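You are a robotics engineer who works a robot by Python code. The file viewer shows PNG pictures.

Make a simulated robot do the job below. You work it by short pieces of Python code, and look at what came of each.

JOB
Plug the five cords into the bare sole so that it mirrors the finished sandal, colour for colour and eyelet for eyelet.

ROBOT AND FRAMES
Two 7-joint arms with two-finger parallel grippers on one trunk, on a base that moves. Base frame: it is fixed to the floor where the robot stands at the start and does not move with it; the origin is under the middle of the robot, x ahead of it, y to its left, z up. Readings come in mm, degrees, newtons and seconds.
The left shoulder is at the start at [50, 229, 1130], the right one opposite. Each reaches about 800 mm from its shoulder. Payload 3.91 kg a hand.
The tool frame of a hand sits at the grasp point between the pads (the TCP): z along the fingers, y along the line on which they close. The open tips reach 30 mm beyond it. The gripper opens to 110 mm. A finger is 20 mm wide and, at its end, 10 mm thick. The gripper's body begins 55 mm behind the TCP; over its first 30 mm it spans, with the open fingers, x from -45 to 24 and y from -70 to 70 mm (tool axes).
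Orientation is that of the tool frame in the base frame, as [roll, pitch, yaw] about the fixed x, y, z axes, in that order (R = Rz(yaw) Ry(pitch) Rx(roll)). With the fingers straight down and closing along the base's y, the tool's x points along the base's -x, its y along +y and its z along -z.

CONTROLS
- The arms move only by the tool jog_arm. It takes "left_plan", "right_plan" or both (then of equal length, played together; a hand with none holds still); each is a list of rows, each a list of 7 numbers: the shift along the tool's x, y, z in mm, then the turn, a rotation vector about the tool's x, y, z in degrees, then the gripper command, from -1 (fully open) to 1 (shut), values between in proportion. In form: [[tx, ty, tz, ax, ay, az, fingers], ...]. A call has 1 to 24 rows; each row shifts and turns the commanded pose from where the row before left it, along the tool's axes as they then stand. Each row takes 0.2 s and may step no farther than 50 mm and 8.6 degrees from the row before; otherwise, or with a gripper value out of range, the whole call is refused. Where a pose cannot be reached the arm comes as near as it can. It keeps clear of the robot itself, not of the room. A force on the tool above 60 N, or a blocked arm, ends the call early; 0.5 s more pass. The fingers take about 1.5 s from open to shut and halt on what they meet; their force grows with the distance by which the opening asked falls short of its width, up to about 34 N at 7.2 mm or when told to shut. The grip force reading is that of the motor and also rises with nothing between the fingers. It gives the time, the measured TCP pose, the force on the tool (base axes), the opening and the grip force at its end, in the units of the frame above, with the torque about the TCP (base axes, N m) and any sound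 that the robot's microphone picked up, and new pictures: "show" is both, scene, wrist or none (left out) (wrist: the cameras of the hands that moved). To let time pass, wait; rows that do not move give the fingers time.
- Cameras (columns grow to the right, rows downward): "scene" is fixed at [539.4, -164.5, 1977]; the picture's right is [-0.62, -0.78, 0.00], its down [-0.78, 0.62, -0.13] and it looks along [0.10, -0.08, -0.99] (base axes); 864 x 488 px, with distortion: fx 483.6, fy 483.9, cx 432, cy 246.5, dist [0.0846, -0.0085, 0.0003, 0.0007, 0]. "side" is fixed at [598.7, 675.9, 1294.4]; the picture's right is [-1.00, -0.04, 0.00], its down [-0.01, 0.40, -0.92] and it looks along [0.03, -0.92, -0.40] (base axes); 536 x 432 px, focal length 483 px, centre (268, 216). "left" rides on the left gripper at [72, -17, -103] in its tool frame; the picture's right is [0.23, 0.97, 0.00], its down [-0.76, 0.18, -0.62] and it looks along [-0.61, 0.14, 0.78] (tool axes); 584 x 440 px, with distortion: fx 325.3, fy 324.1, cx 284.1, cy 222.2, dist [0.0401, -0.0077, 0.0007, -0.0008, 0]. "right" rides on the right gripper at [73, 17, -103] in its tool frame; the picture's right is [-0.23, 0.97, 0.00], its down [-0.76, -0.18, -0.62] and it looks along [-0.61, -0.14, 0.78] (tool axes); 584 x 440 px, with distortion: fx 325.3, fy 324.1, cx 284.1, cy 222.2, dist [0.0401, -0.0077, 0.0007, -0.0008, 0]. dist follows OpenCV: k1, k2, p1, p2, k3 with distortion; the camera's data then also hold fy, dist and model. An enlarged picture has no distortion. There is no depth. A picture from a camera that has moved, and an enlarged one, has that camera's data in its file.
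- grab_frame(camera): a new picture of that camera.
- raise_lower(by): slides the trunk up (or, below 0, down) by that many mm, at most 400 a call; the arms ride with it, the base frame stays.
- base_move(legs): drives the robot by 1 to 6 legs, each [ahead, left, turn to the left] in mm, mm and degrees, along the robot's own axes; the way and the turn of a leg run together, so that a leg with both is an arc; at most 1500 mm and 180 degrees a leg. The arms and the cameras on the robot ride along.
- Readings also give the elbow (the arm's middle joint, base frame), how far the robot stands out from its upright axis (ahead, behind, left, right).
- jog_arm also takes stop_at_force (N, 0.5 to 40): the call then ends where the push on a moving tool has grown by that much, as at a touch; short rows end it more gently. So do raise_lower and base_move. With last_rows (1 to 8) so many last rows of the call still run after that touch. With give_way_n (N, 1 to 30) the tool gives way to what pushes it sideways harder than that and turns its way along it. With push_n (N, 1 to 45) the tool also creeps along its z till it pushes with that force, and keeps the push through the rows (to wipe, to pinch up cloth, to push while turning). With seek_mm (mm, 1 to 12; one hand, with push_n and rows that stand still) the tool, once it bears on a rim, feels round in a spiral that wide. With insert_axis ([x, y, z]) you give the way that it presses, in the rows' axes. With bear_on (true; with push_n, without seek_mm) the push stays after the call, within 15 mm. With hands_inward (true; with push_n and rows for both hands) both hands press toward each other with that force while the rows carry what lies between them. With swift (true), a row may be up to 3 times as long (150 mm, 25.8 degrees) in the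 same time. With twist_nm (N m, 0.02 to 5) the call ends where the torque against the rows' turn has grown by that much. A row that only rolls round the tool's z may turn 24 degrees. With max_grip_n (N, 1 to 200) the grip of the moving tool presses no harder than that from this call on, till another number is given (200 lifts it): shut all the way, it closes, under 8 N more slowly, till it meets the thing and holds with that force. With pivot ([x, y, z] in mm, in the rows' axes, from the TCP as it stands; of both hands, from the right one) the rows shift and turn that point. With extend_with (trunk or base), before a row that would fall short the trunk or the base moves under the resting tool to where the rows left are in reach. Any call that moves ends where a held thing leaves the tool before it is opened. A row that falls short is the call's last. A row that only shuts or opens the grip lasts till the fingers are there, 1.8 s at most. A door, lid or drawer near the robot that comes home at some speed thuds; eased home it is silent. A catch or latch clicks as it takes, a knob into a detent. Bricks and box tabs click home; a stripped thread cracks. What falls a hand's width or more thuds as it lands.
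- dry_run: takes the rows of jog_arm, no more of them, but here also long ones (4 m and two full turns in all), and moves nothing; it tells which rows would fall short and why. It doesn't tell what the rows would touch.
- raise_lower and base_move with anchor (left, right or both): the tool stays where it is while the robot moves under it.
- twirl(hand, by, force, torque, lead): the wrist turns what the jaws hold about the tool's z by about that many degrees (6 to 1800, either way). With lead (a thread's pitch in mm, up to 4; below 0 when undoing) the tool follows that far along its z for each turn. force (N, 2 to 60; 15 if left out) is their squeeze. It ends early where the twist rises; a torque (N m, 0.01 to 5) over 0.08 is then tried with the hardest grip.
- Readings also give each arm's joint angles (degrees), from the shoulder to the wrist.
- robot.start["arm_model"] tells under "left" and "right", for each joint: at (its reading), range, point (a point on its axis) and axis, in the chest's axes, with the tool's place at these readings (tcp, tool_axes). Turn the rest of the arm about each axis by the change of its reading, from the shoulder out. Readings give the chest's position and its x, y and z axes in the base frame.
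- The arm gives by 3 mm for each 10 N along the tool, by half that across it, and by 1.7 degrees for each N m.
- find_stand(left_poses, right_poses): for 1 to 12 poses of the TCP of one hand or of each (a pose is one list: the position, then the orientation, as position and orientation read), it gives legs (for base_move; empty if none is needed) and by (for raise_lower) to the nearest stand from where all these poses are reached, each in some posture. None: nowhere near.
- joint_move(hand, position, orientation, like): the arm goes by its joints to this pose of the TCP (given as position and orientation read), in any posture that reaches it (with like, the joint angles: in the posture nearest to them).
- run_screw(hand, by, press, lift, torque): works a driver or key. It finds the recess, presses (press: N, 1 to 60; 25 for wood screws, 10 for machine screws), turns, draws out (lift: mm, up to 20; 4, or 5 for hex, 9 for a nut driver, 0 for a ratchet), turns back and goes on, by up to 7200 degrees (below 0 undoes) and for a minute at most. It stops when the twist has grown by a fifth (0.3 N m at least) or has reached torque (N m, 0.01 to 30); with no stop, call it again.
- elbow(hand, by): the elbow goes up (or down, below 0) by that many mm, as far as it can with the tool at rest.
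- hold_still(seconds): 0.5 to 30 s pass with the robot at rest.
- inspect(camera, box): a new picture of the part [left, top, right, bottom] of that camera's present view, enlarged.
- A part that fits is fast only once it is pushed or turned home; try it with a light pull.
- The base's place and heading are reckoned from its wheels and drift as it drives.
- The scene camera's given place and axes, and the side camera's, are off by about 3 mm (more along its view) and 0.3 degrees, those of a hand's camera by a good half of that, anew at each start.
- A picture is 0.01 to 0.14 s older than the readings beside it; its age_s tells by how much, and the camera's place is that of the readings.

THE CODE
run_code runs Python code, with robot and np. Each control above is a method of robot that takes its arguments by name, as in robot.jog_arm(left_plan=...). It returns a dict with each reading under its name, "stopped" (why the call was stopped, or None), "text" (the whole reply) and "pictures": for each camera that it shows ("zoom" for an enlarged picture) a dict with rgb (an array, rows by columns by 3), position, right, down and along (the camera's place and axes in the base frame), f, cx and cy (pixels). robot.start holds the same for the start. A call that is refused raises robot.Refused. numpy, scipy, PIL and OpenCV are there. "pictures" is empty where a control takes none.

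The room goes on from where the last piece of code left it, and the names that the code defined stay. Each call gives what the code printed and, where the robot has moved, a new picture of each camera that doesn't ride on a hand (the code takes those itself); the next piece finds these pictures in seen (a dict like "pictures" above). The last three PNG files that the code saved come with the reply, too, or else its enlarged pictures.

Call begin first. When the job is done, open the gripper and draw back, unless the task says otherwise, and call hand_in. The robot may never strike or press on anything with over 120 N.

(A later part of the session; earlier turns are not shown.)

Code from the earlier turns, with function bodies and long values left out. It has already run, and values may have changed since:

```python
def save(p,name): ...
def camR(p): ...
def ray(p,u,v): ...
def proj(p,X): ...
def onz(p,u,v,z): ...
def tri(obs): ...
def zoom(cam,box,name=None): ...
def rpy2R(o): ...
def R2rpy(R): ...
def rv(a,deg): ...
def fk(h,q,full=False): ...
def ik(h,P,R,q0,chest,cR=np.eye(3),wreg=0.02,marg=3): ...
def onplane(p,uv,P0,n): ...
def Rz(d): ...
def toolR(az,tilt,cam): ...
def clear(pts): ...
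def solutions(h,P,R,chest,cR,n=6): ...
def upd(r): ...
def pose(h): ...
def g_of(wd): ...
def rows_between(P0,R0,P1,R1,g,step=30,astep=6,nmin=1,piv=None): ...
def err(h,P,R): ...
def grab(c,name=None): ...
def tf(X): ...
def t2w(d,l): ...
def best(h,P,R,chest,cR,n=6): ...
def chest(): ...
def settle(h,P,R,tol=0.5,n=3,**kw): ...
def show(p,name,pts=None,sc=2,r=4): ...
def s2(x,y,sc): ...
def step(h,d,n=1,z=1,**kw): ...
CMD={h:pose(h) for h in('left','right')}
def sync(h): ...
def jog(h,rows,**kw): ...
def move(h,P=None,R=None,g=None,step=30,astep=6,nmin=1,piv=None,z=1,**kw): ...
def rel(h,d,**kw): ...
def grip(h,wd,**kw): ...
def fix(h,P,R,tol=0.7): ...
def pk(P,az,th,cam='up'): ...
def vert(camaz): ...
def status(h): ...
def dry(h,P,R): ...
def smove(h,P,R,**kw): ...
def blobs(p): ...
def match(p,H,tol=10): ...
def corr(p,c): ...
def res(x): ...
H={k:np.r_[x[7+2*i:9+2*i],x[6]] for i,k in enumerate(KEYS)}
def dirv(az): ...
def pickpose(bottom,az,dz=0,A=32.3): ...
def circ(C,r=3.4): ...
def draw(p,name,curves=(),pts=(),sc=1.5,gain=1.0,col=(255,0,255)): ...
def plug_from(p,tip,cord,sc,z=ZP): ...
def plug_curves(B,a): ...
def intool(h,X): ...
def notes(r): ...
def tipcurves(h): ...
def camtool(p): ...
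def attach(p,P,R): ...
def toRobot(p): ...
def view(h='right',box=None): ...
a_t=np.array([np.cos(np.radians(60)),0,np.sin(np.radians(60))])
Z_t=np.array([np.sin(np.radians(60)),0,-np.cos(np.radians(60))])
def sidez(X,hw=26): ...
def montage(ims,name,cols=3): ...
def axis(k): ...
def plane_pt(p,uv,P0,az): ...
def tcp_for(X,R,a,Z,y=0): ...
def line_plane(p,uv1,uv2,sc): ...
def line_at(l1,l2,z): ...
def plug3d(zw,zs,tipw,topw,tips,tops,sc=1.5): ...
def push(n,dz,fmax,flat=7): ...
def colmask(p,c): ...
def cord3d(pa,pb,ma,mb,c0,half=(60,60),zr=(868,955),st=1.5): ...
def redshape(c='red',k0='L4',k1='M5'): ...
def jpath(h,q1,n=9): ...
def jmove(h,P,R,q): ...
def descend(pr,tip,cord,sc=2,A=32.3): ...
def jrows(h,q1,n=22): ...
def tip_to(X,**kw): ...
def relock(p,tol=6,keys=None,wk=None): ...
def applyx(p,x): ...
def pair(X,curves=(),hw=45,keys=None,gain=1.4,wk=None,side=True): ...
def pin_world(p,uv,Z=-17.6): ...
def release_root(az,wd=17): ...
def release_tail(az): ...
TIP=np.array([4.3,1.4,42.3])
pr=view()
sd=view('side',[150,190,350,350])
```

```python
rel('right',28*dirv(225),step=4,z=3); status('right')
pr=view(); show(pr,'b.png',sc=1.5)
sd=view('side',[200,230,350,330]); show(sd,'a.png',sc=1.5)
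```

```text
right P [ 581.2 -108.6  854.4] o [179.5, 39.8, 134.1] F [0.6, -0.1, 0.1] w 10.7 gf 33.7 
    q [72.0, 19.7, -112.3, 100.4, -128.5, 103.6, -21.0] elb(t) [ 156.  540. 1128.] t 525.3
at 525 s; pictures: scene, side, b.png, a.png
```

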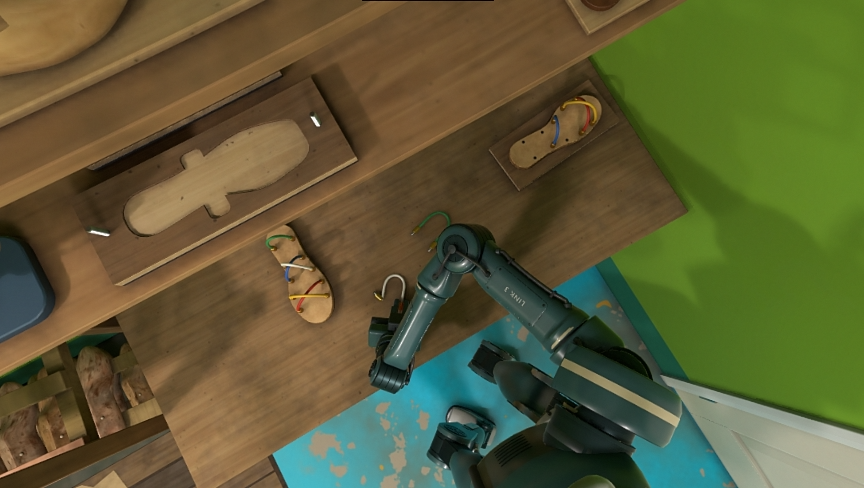

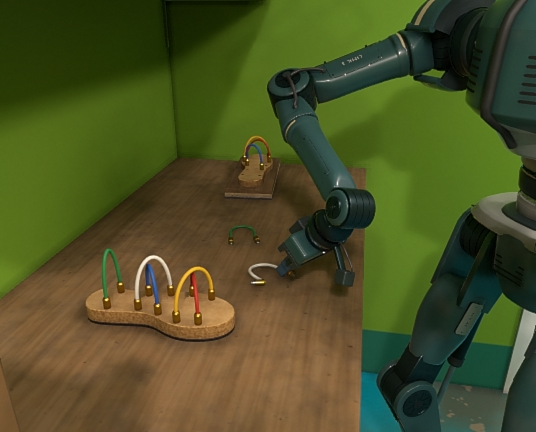

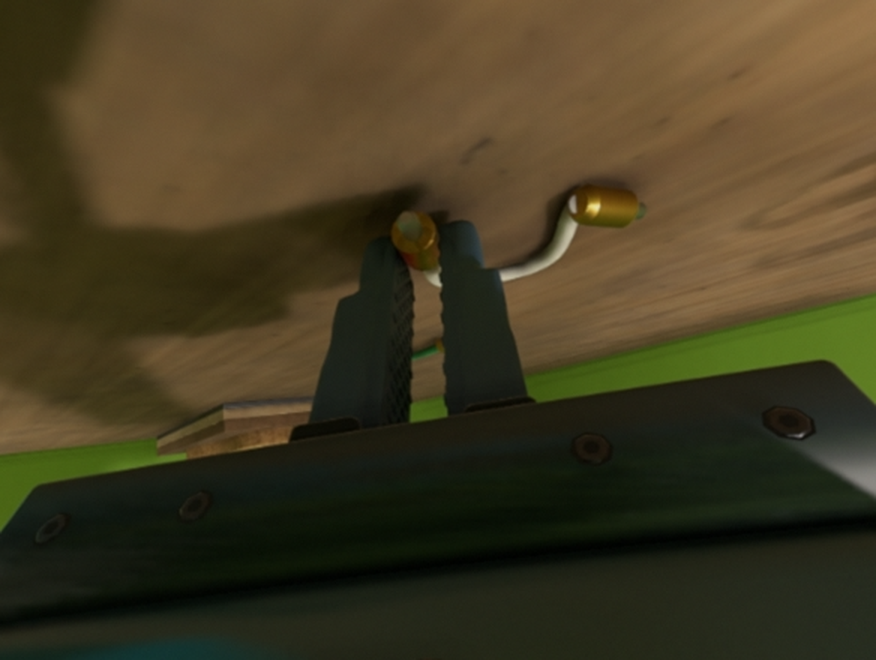

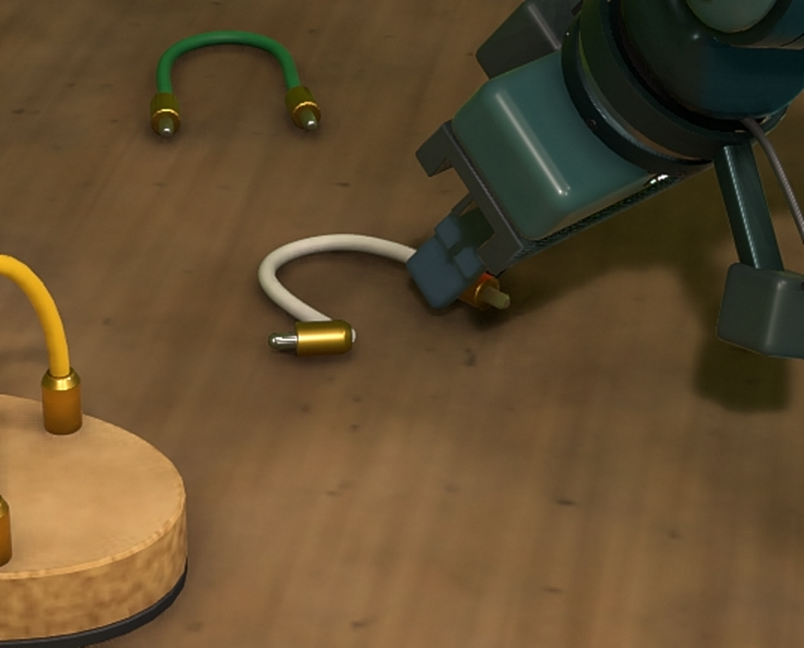

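```python
rel('right',[0,0,-6],step=1.5,stop_at_force=2.5); status('right')
grip('right',22)
rel('right',[0,0,25],step=5,z=1)
rel('right',[0,0,60],step=15,z=2); status('right')
pr=view(); show(pr,'b.png',sc=1.5)
sd=view('side',[200,230,350,330]); show(sd,'a.png',sc=1.5)
```

```text
right P [ 582.  -109.6  849.7] o [179.5, 39.8, 134.2] F [-0.6, -0.7, 0.3] w 10.7 gf 34.2 
    q [71.4, 19.5, -112.8, 99.8, -129.1, 103.0, -20.8] elb(t) [ 152.  533. 1123.] t 526.5
right P [ 582.9 -107.2  933. ] o [179.4, 39.8, 134.2] F [0.5, 1.0, -0.2] w 21.6 gf 0.0 
    q [88.3, 19.4, -116.1, 109.4, -113.7, 103.3, -17.4] elb(t) [ 170.  543. 1207.] t 530.1
at 530 s; pictures: scene, side, b.png, a.png
```

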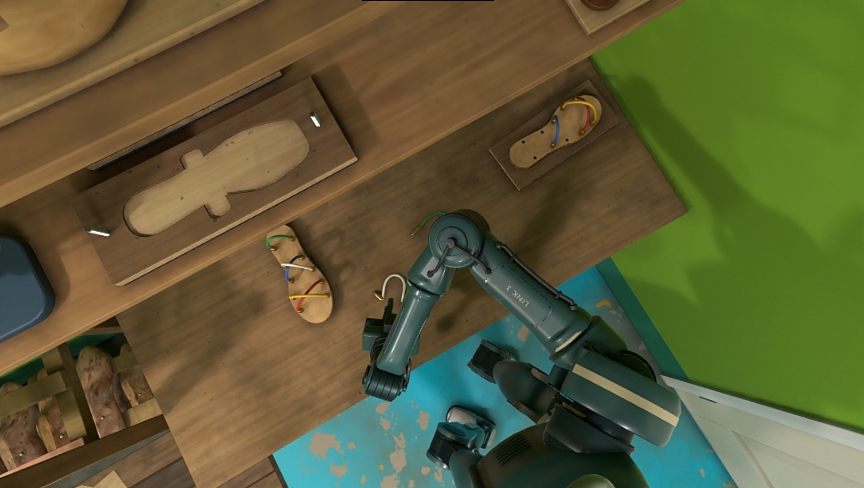

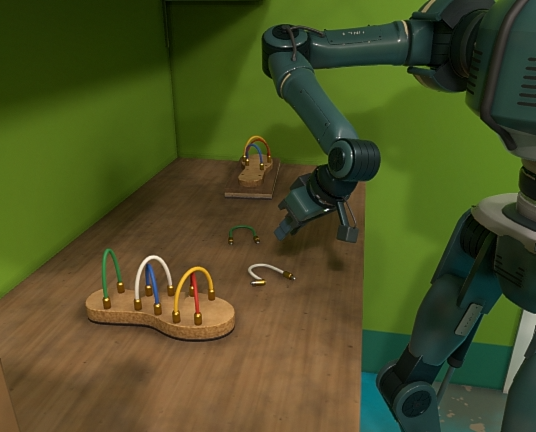

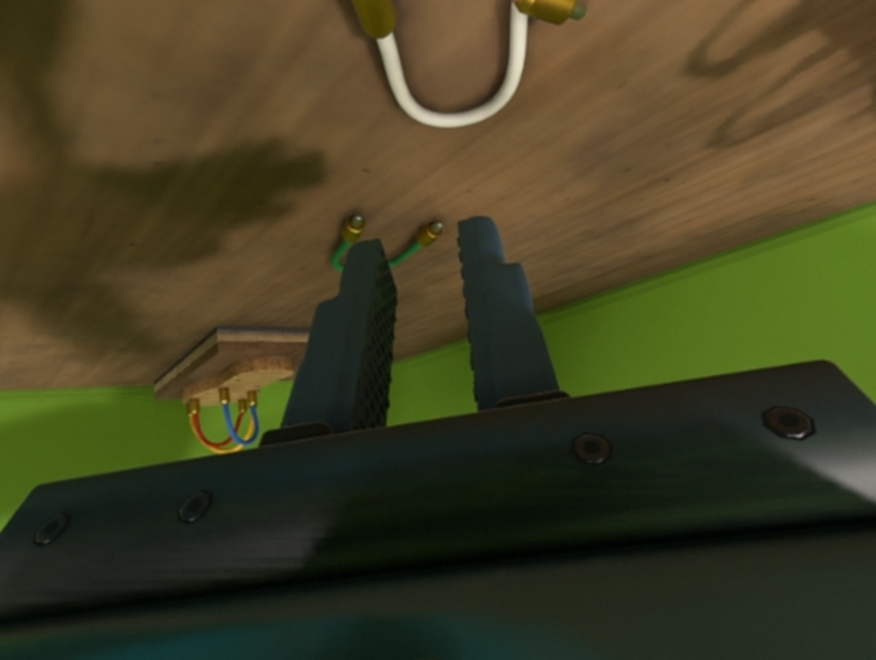

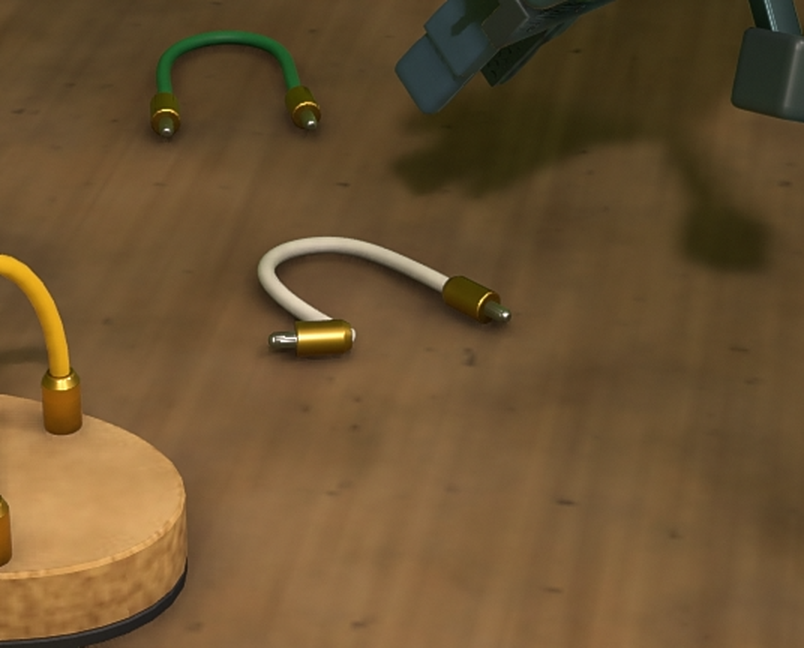

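```python
B,az=plug_from(sd,(510,316),(447,284),1.5); print(B,az)
P,R=pickpose(B,az,32); print(P)
smove('right',[590,-115,960],toolR(az,0,'down'),step=20,g=g_of(30),z=0); status('right')
smove('right',P+[0,0,50],toolR(az+180,35,'up'),step=20,z=0); status('right')
print(dry('right',P,R))
```

```text
[ 581.17 -109.49  825.8 ] 135.55110411520803
[ 604.23 -132.11  875.66]
right P [ 592.3 -113.1  961.3] o [179.6, -0.3, 135.4] F [-0.7, 0.2, -0.3] w 29.7 gf 0.0 
    q [87.5, 44.9, -101.1, 113.0, -96.8, 78.4, -43.3] elb(t) [ 175.  410. 1210.] t 531.9
right P [ 606.4 -130.7  927.3] o [179.6, -35.2, 135.5] F [-0.6, -0.9, 0.0] w 29.7 gf 0.2 
    q [72.6, 55.5, -92.9, 97.3, -66.1, 64.5, -81.8] elb(t) [ 154.  351. 1167.] t 533.6
True
at 534 s; pictures: scene, side
```

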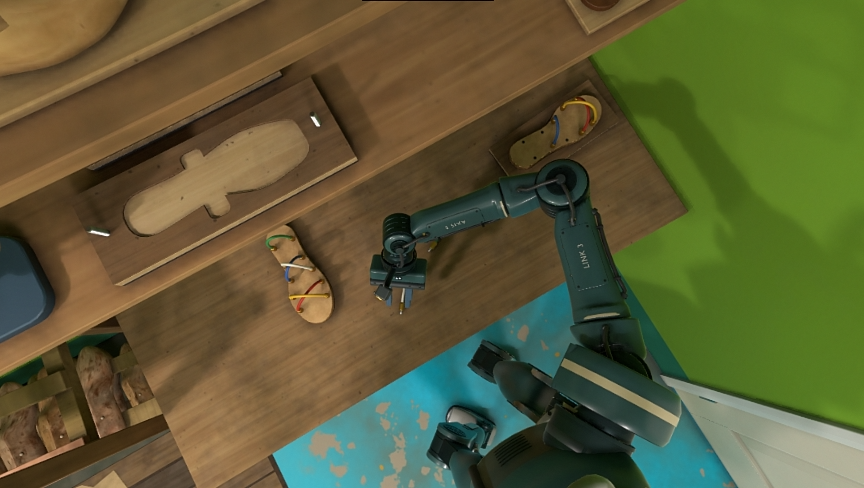

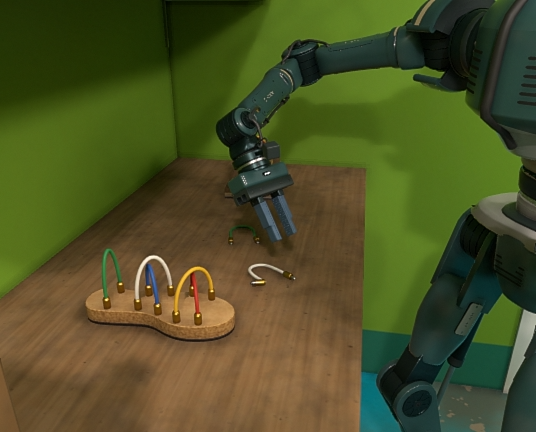

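```python
smove('right',P,R,step=12,z=2,stop_at_force=6); status('right')
pr=view(); show(pr,'a.png')
```

```text
right P [ 606.3 -129.9  877.2] o [179.3, -60.1, 135.9] F [0.4, -0.5, 0.2] w 29.7 gf 0.1 
    q [55.9, 49.2, -85.0, 75.1, -42.2, 72.1, -110.2] elb(t) [ 142.  368. 1106.] t 536.1
at 536 s; pictures: scene, side, a.png
```

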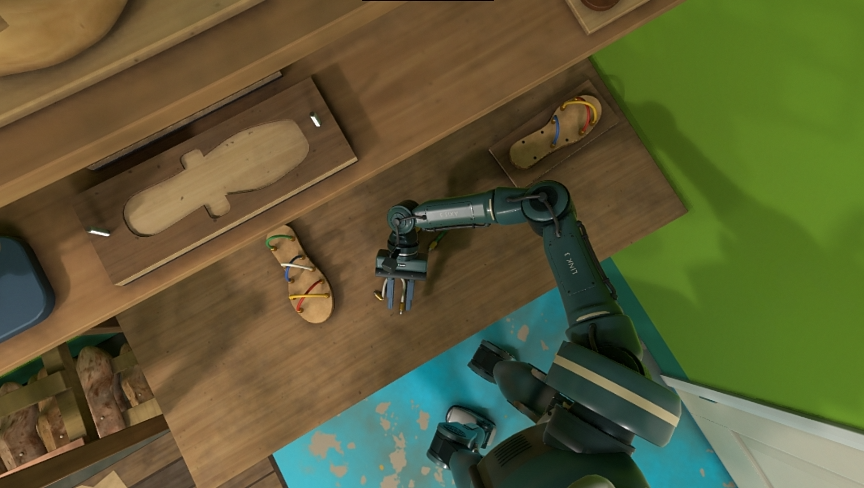

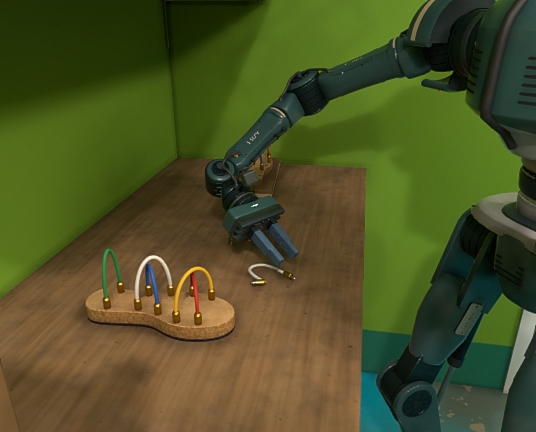

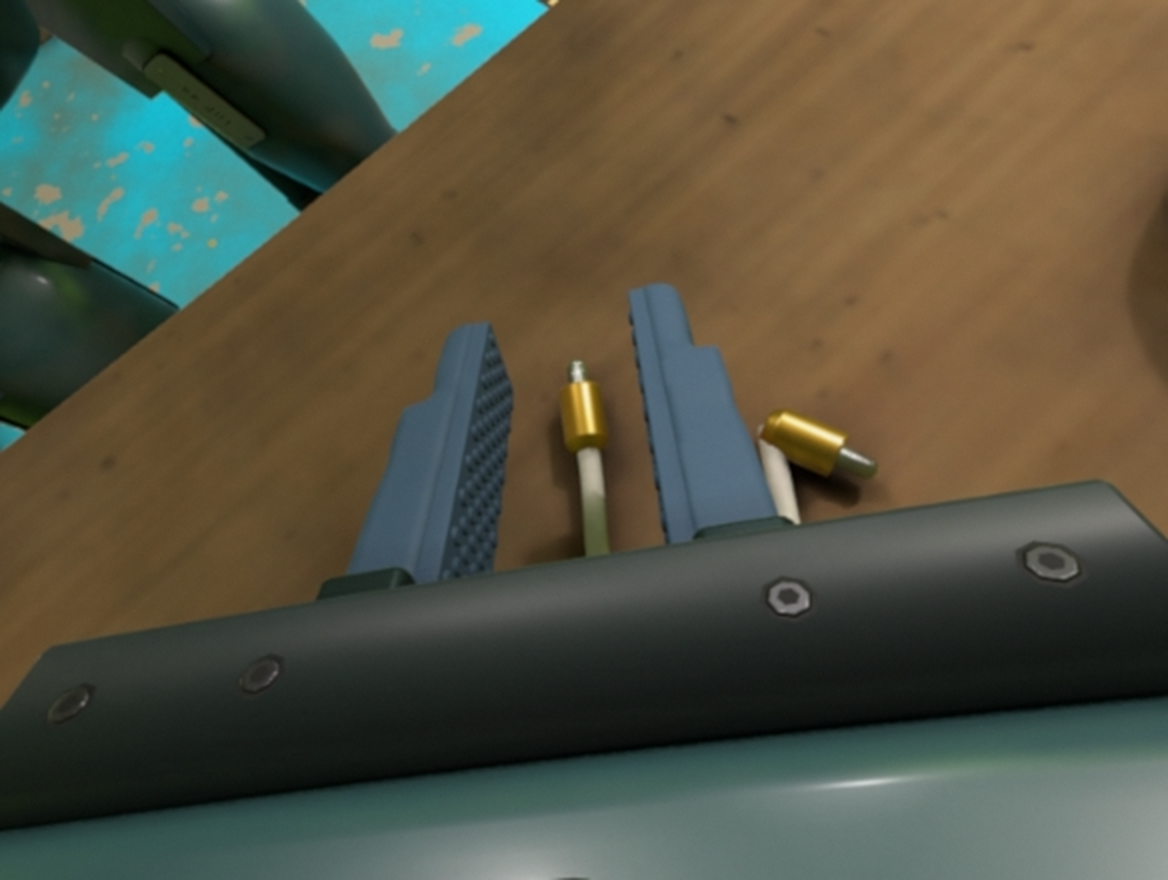

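```python
B,az,pz=descend(pr,(576,360),(589,450))
print(CMD['right'][0])
```

```text
[ 581.62 -112.15  825.8 ] 135.88346694085885
  >> stopped in row 7 (right hand): touch
right P [ 606.2 -133.5  843.5] o [179.4, -60.0, 135.8] F [-0.5, -0.2, 0.0] w 29.7 gf 0.5 
    q [52.9, 46.3, -84.8, 69.3, -42.6, 72.5, -114.4] elb(t) [ 139.  377. 1091.] t 539.6
[ 606.2 -133.5  843.5]
at 540 s; pictures: scene, side, a.png
```

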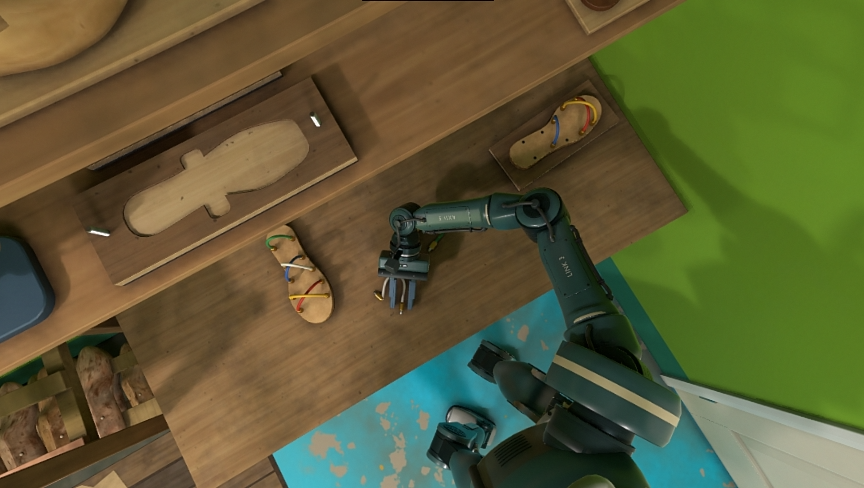

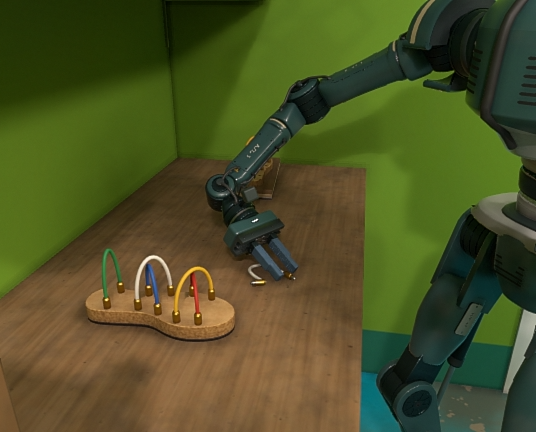

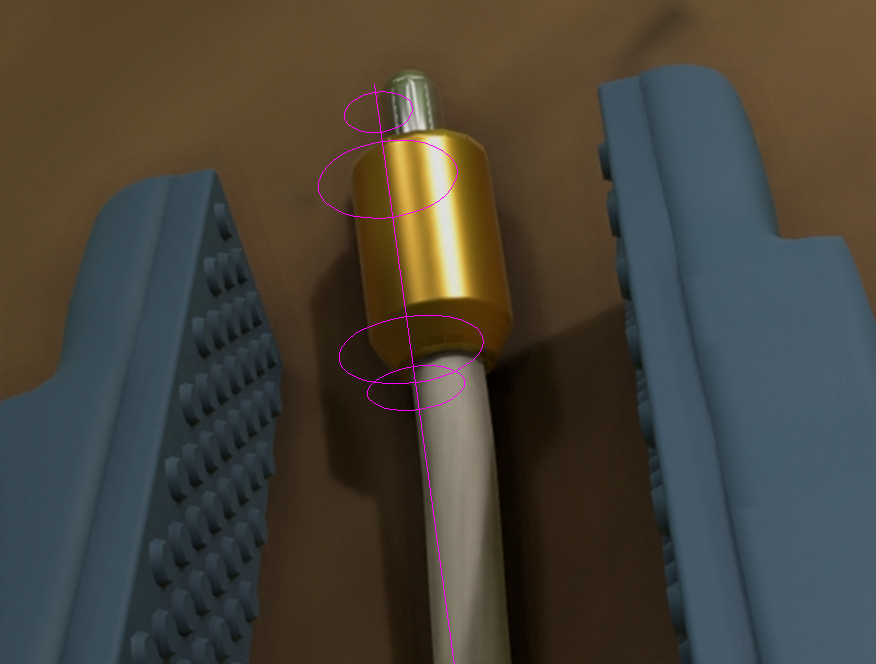

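```python
def pin_tool(pz,tip,cord,sc=1.5):
    B2,az2=plug_from(pz,tip,cord,sc); P0,R0=CMD['right']; d=B2-P0
    a=dirv(az2); print('B',B2,'az',az2,'A',d@a,'lat',d@dirv(az2-90)); return B2,az2
B2,az2=pin_tool(pz,(409,70),(448,372))
print(a_t,Z_t,TIP)
rel('right',[0,0,0.3]); grip('right',0); status('right')
rel('right',[0,0,30],step=6,z=2); status('right')
pz=attach(view('right',[220,130,350,250]),*CMD['right'])
P0,R0=CMD['right']; T=P0+R0@TIP; a=dirv(az)
draw(pz,'a.png',plug_curves(T-10.2*a,a),sc=1.5)
sd=view('side',[200,210,350,310]); show(sd,'b.png',sc=1.5)
```

```text
B [ 583.41 -109.65  825.8 ] az 135.08739241192353 A 32.97820549013019 lat 0.7998289683825537
[0.5  0.   0.87] [ 0.87  0.   -0.5 ] [ 4.3  1.4 42.3]
right P [ 606.  -133.2  842.9] o [179.4, -60.0, 136.1] F [0.6, -0.6, 0.5] w 10.9 gf 33.9 
    q [53.0, 46.1, -84.9, 68.9, -42.6, 72.9, -114.6] elb(t) [ 137.  378. 1092.] t 541.0
right P [ 605.6 -133.4  875.1] o [179.4, -60.0, 136.1] F [0.7, -0.7, 0.5] w 10.9 gf 33.8 
    q [55.2, 49.2, -84.1, 74.8, -42.9, 72.7, -110.4] elb(t) [ 141.  371. 1106.] t 542.7
at 543 s; pictures: scene, side, a.png, b.png
```

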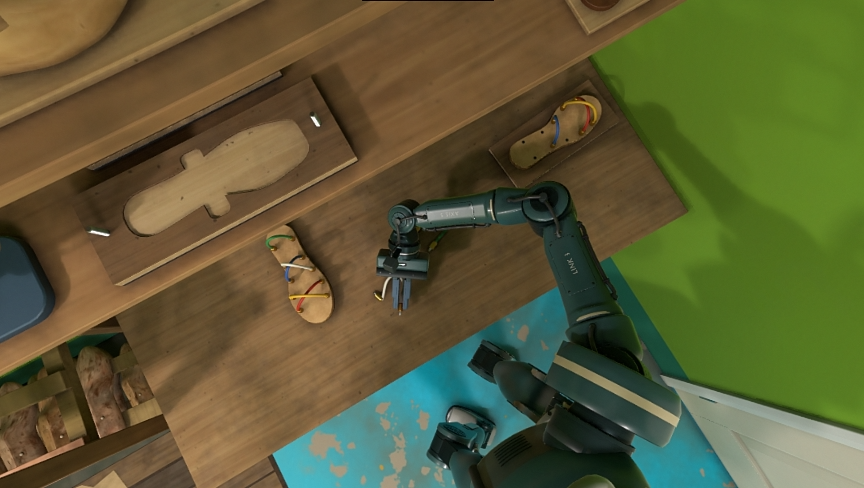

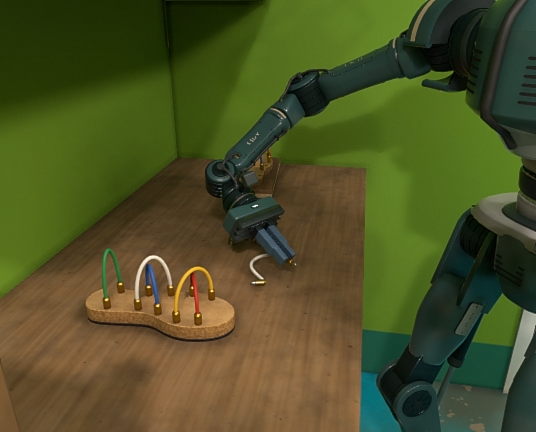

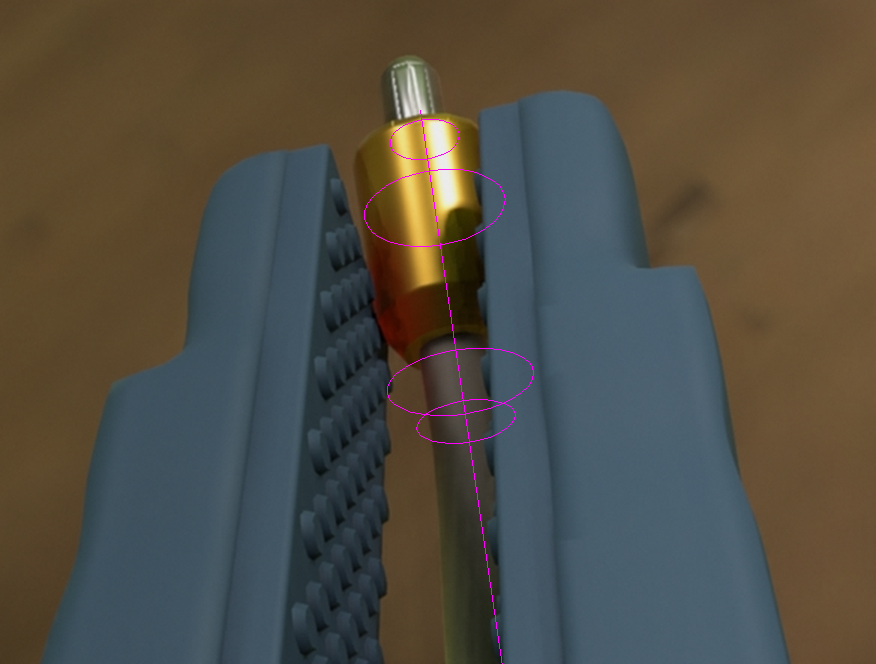

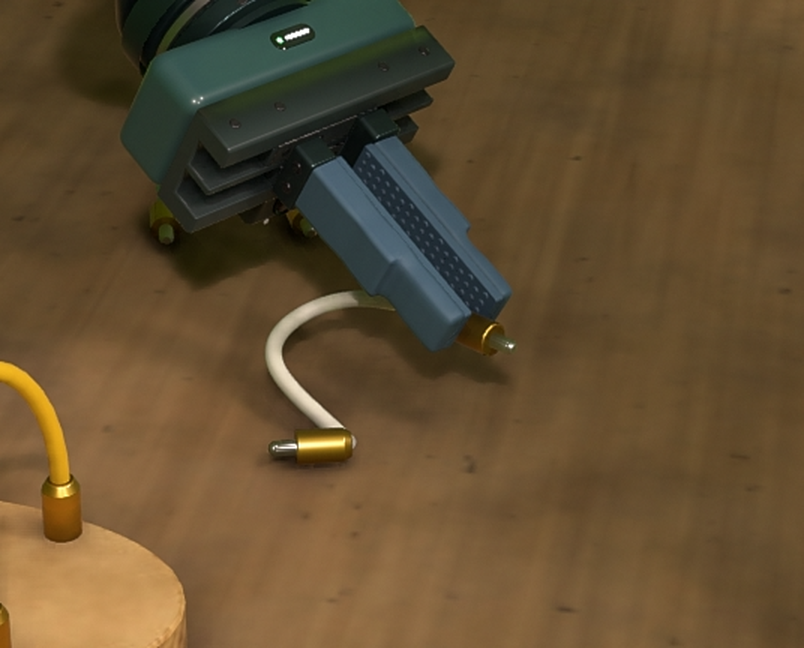

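```python
smove('right',[605,-140,960],CMD['right'][1],step=10,z=1); status('right')
smove('right',[600,-170,1015],toolR(az+180,25,'up'),step=15,astep=5,z=0); status('right')
smove('right',[600,-260,1020],toolR(120,10,'down'),step=15,astep=5,z=0); status('right')
Rins=toolR(105,30,'down')
smove('right',[600,-400,1020],Rins,step=15,astep=5,z=3); status('right')
robot.hold_still(seconds=1.0)
pr=view(); show(pr,'a.png',sc=1.5)
sd=sidez(CMD['right'][0]+[0,0,-60],60); show(sd,'b.png',sc=1.5)
```

```text
right P [ 604.5 -139.1  961. ] o [179.4, -60.0, 136.1] F [0.3, 0.1, 0.1] w 10.9 gf 34.3 
    q [61.5, 56.9, -80.8, 87.3, -42.5, 74.8, -99.7] elb(t) [ 141.  333. 1142.] t 545.2
right P [ 600.  -170.6 1014.3] o [-179.7, -25.3, 136.0] F [-0.6, -0.6, -0.6] w 10.9 gf 33.6 
    q [80.0, 63.6, -85.6, 109.9, -72.1, 78.0, -69.8] elb(t) [ 146.  314. 1202.] t 547.7
right P [ 600.5 -259.5 1020.7] o [-179.8, 10.2, 120.1] F [-0.2, -0.4, -0.5] w 10.9 gf 34.1 
    q [86.1, 69.3, -90.1, 127.1, -99.6, 96.0, -39.3] elb(t) [ 126.  288. 1222.] t 550.2
right P [ 599.7 -398.7 1019.1] o [-179.7, 30.1, 105.3] F [0.3, 0.2, 0.2] w 10.9 gf 34.3 
    q [82.8, 85.4, -92.5, 130.6, -114.9, 107.3, -38.2] elb(t) [  73.  222. 1223.] t 553.3
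at 555 s; pictures: scene, side, a.png, b.png
```

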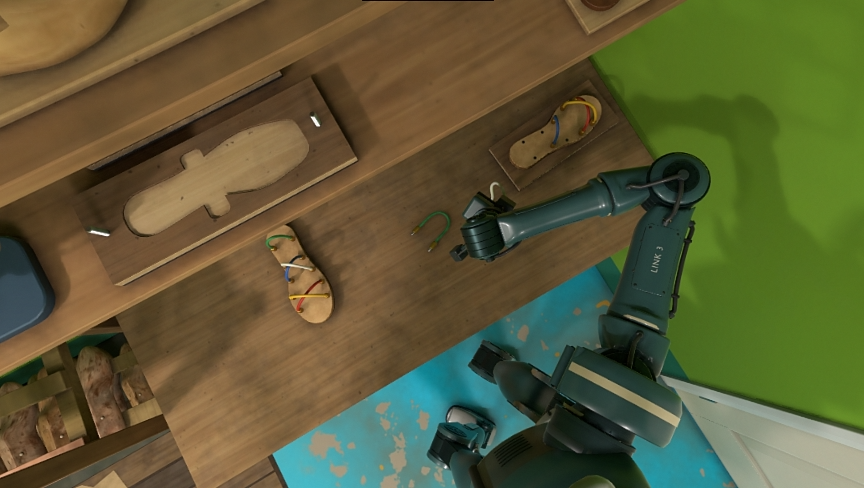

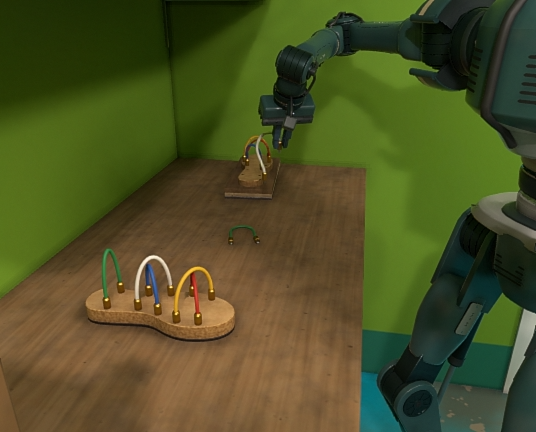

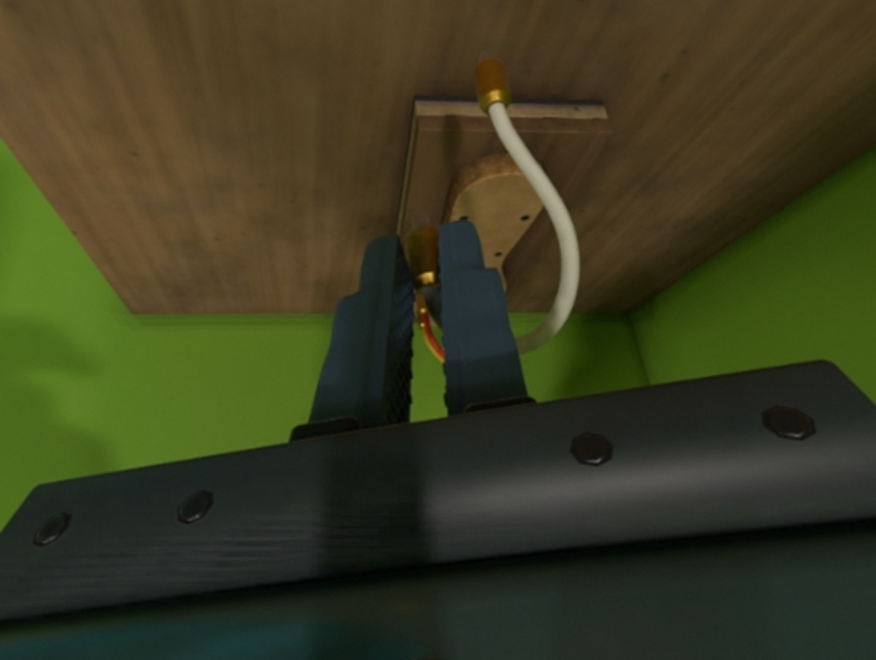

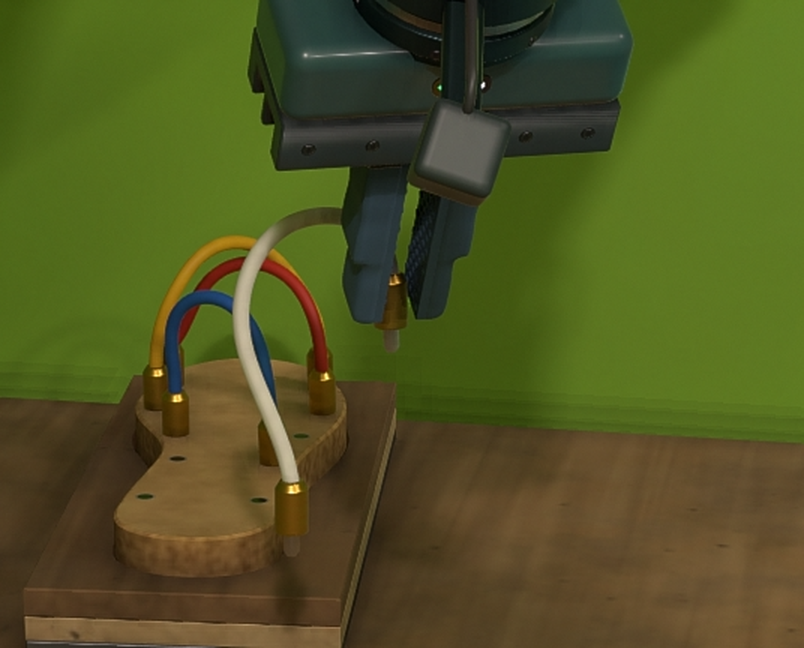

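```python
pa=attach(pr,*CMD['right'])
X=tri([(pa,*s2(497,103,1.5)),(sd,*s2(290,485,1.5))]) if True else None
print(X)
P0,R0=CMD['right']; print('root tip',P0+R0@TIP)
```

```text
(array([ 641.06, -423.67,  923.05]), [0.42, 0.42])
root tip [ 605.86 -416.47  981.22]
at 555 s; pictures: none, as the robot has not moved
```

```python
Rins=toolR(145,30,'down')
T0=np.array([701,-593,864.]); off=np.array([31.6,17.1,-88])
Pt=T0-off+[0,0,25]
smove('right',Pt+[-20,60,0]-Rins@TIP,Rins,step=12,astep=4,z=0); status('right')
smove('right',Pt-[0,0,13]-Rins@TIP,Rins,step=6,z=3); status('right')
robot.hold_still(seconds=1.0)
pr=relock(view(),keys=['L1','M1','M2','L3']); show(pr,'a.png',pts=[T0]+[H[k] for k in ['L1','M1','M2','L3']],sc=2)
sd=sidez(np.array([680,-620,925]),42); show(sd,'b.png',pts=[T0],sc=1.5)
```

```text
right P [ 634.6 -541.4 1015.6] o [-179.9, 30.0, 145.0] F [-1.0, 0.0, 0.2] w 10.9 gf 33.5 
    q [83.7, 115.7, -94.7, 123.7, -122.8, 69.5, -106.0] elb(t) [ -73.  154. 1236.] t 557.6
right P [ 656.7 -601.4 1002.6] o [-179.9, 30.0, 145.0] F [-1.3, 0.5, -0.4] w 10.9 gf 34.3 
    q [83.4, 115.2, -98.0, 111.2, -120.3, 60.4, -115.3] elb(t) [ -73.  157. 1241.] t 560.9
  relock ['M2', 'L3'] [-0.18 -0.86 -0.1  -0.07  0.05  0.01] res 0.8
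at 563 s; pictures: scene, side, a.png, b.png
```

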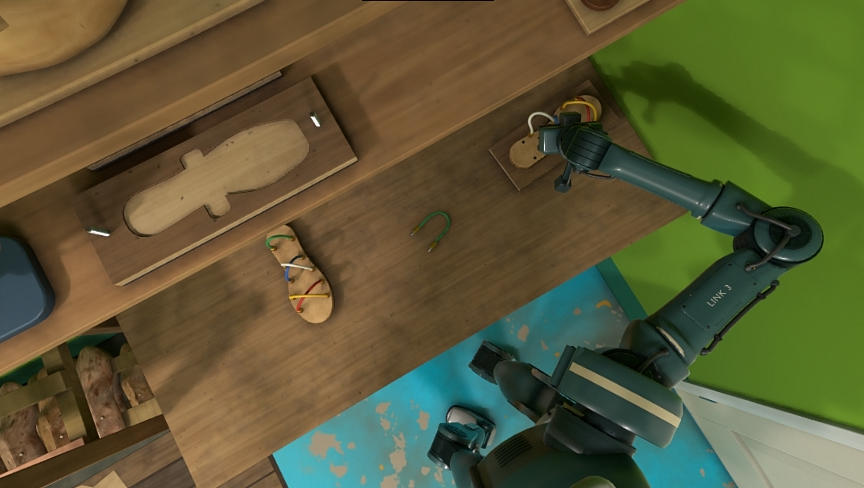

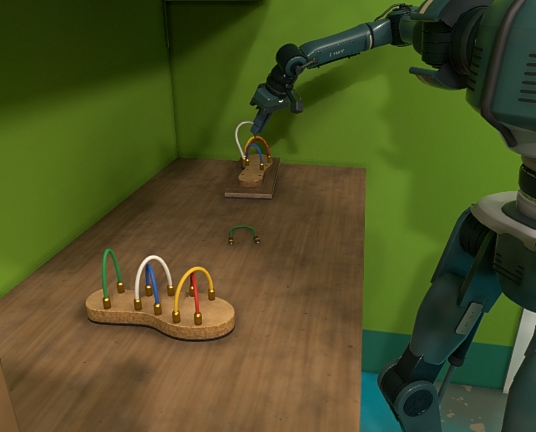

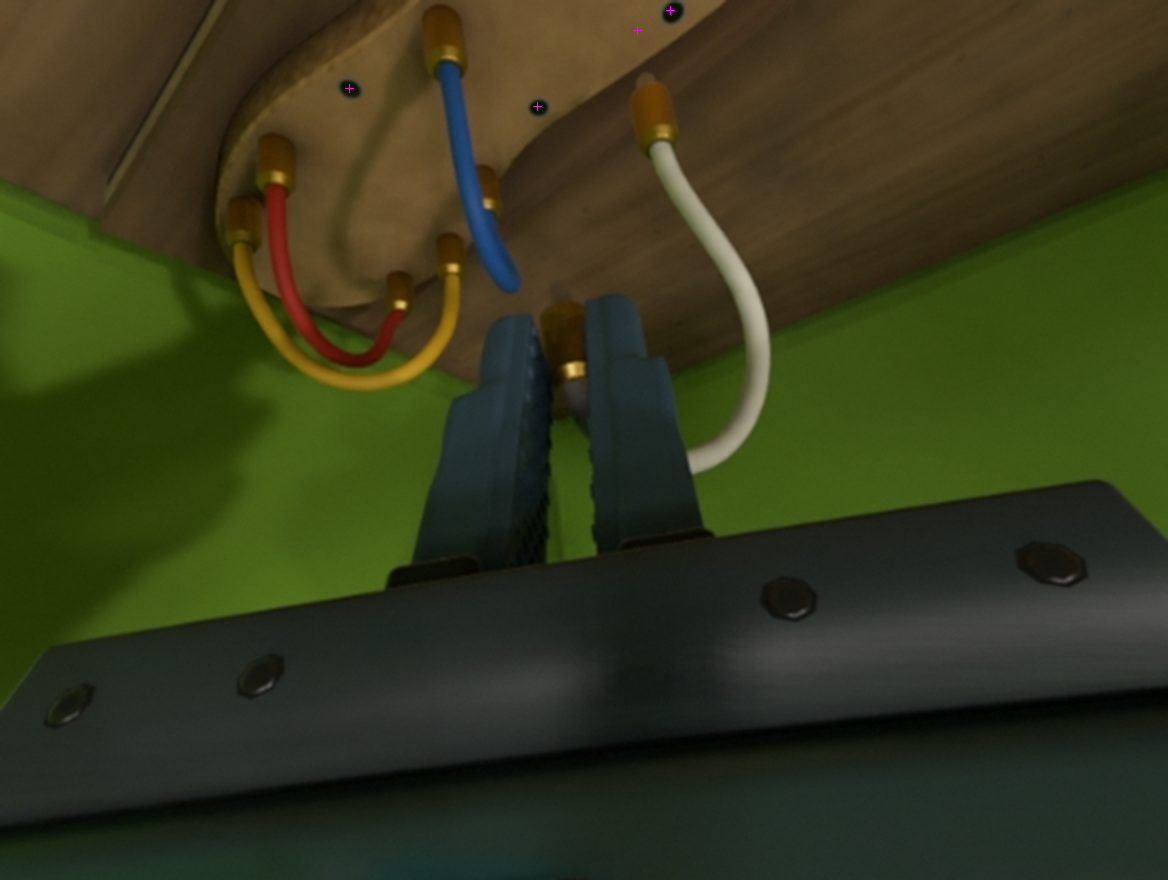

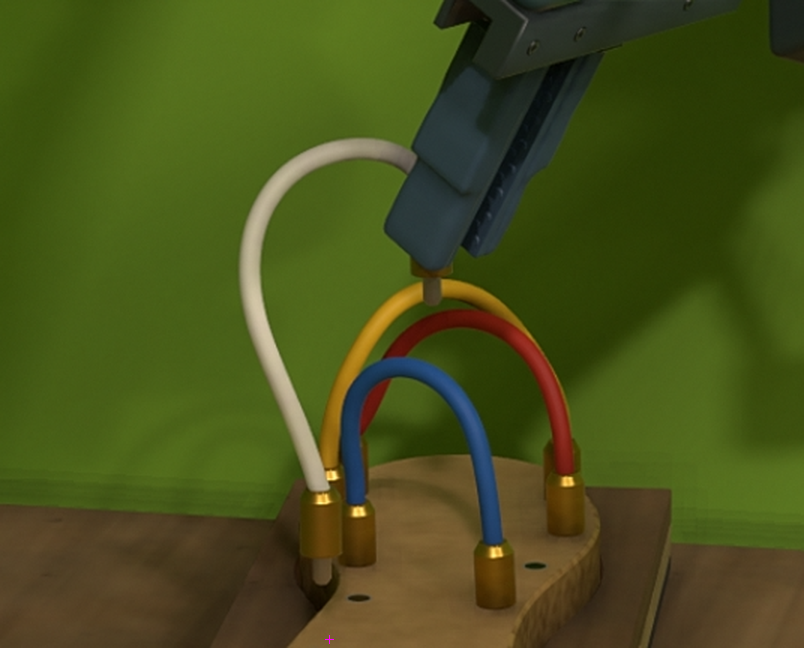

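```python
Xp=tri([(pr,*s2(660,147,2)),(sd,*s2(319,491,1.5))]); Xt=tri([(pr,*s2(645,74,2)),(sd,*s2(322,584,1.5))]); print(Xp,Xt)
P0,R0=CMD['right']; print('root tip',P0+R0@TIP)
for uv in [(720,2),(650,50),(600,85),(560,115),(520,150)]: print(onz(pr,*s2(*uv,2),864))
```

```text
(array([ 703.11, -595.05,  907.86]), [0.04, 0.04]) (array([ 702.53, -594.45,  880.15]), [0.35, 0.35])
root tip [ 669.4 -610.1  964. ]
[ 713.79 -571.58  864.  ]
[ 708.82 -594.63  864.  ]
[ 705.1  -613.16  864.  ]
[ 702.45 -629.93  864.  ]
[ 701.02 -649.96  864.  ]
at 563 s; pictures: none, as the robot has not moved
```

```python
tip_to([668.5,-609.5,949],step=3,z=1)
tip_to([657,-623,940],step=3,z=0)
tip_to([649,-632,925],step=3,z=3); status('right')
def both(keys=['L1','M1','M2','L3'],X=np.array([675,-625,905]),hw=36):
    pr=relock(view(),keys=keys); show(pr,'a.png',sc=2)
    sd=sidez(X,hw); show(sd,'b.png',sc=1.5); return pr,sd
pr,sd=both()
```

```text
right P [ 635.6 -621.9  964.8] o [-179.9, 30.0, 145.1] F [0.0, 0.3, -0.4] w 10.9 gf 34.1 
    q [80.6, 117.1, -104.3, 109.5, -123.4, 51.2, -113.8] elb(t) [ -84.  150. 1246.] t 568.6
  relock ['M1', 'M2', 'L3'] [-1.1  -0.84  0.22 -0.12  0.08  0.02] res 1.2
at 569 s; pictures: scene, side, a.png, b.png
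```

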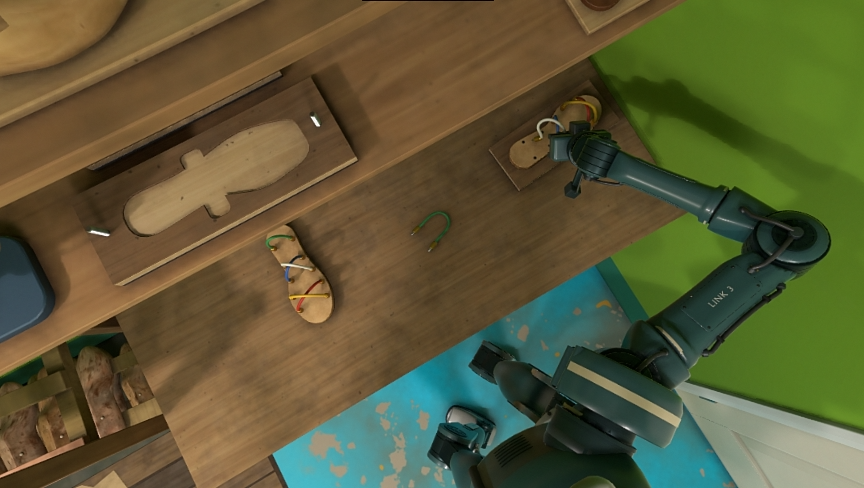

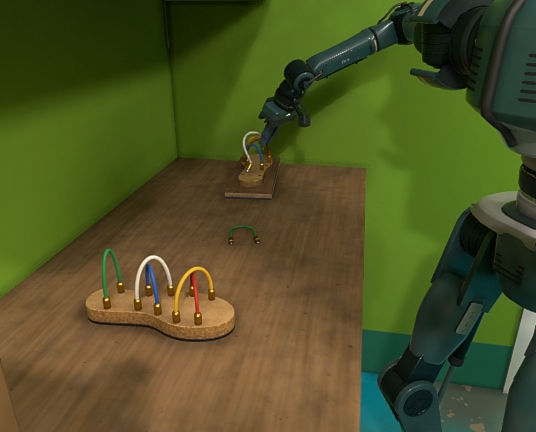

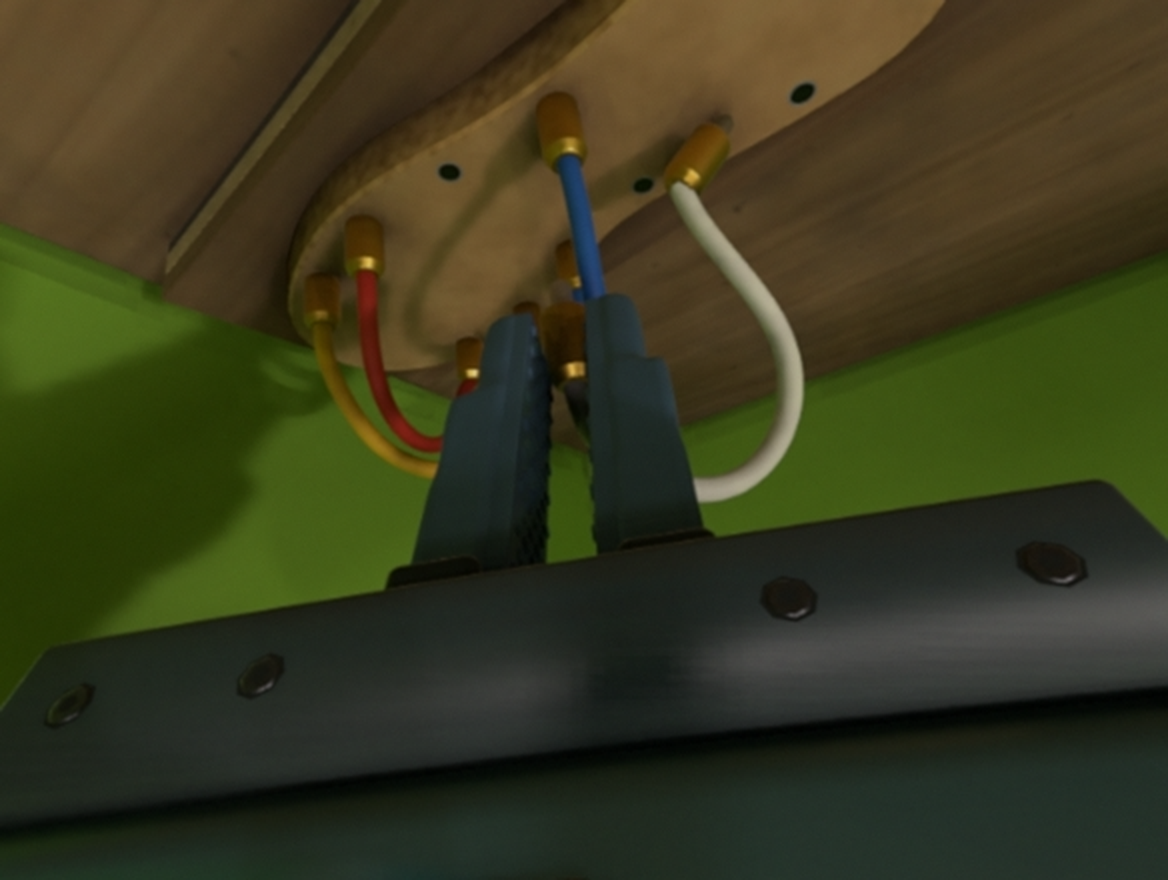

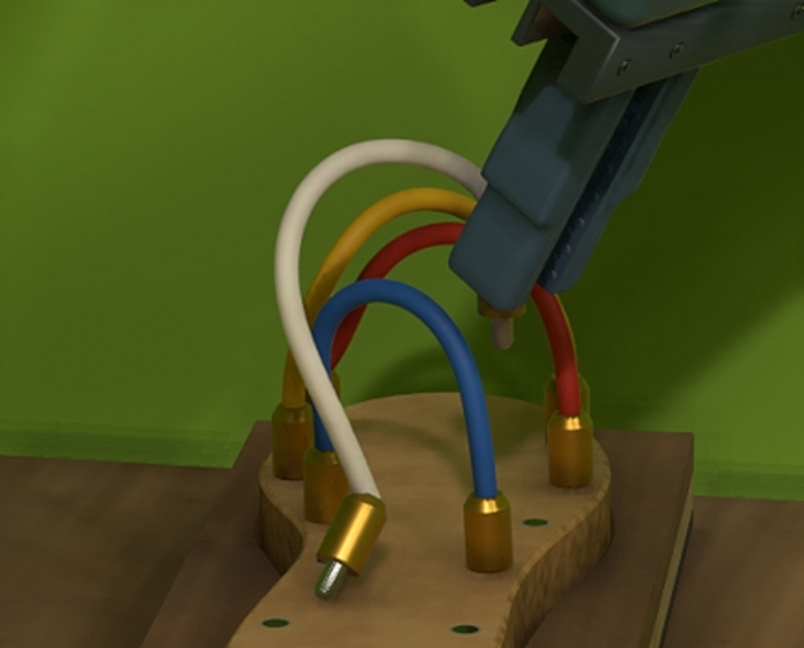

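```python
tip_to([637,-634,908],step=3,z=0)
tip_to([628,-638,888],step=3,z=3); status('right')
pr,sd=both()
```

```text
right P [ 612.8 -628.7  927.6] o [-179.9, 30.0, 145.1] F [-0.5, -0.5, -0.6] w 10.9 gf 33.8 
    q [79.9, 117.8, -111.4, 109.3, -129.1, 44.7, -109.0] elb(t) [ -86.  153. 1243.] t 572.8
  relock ['L1', 'M1', 'M2', 'L3'] [-0.27 -1.06 -0.15 -0.1   0.03  0.12] res 1.5
at 573 s; pictures: scene, side, a.png, b.png
```

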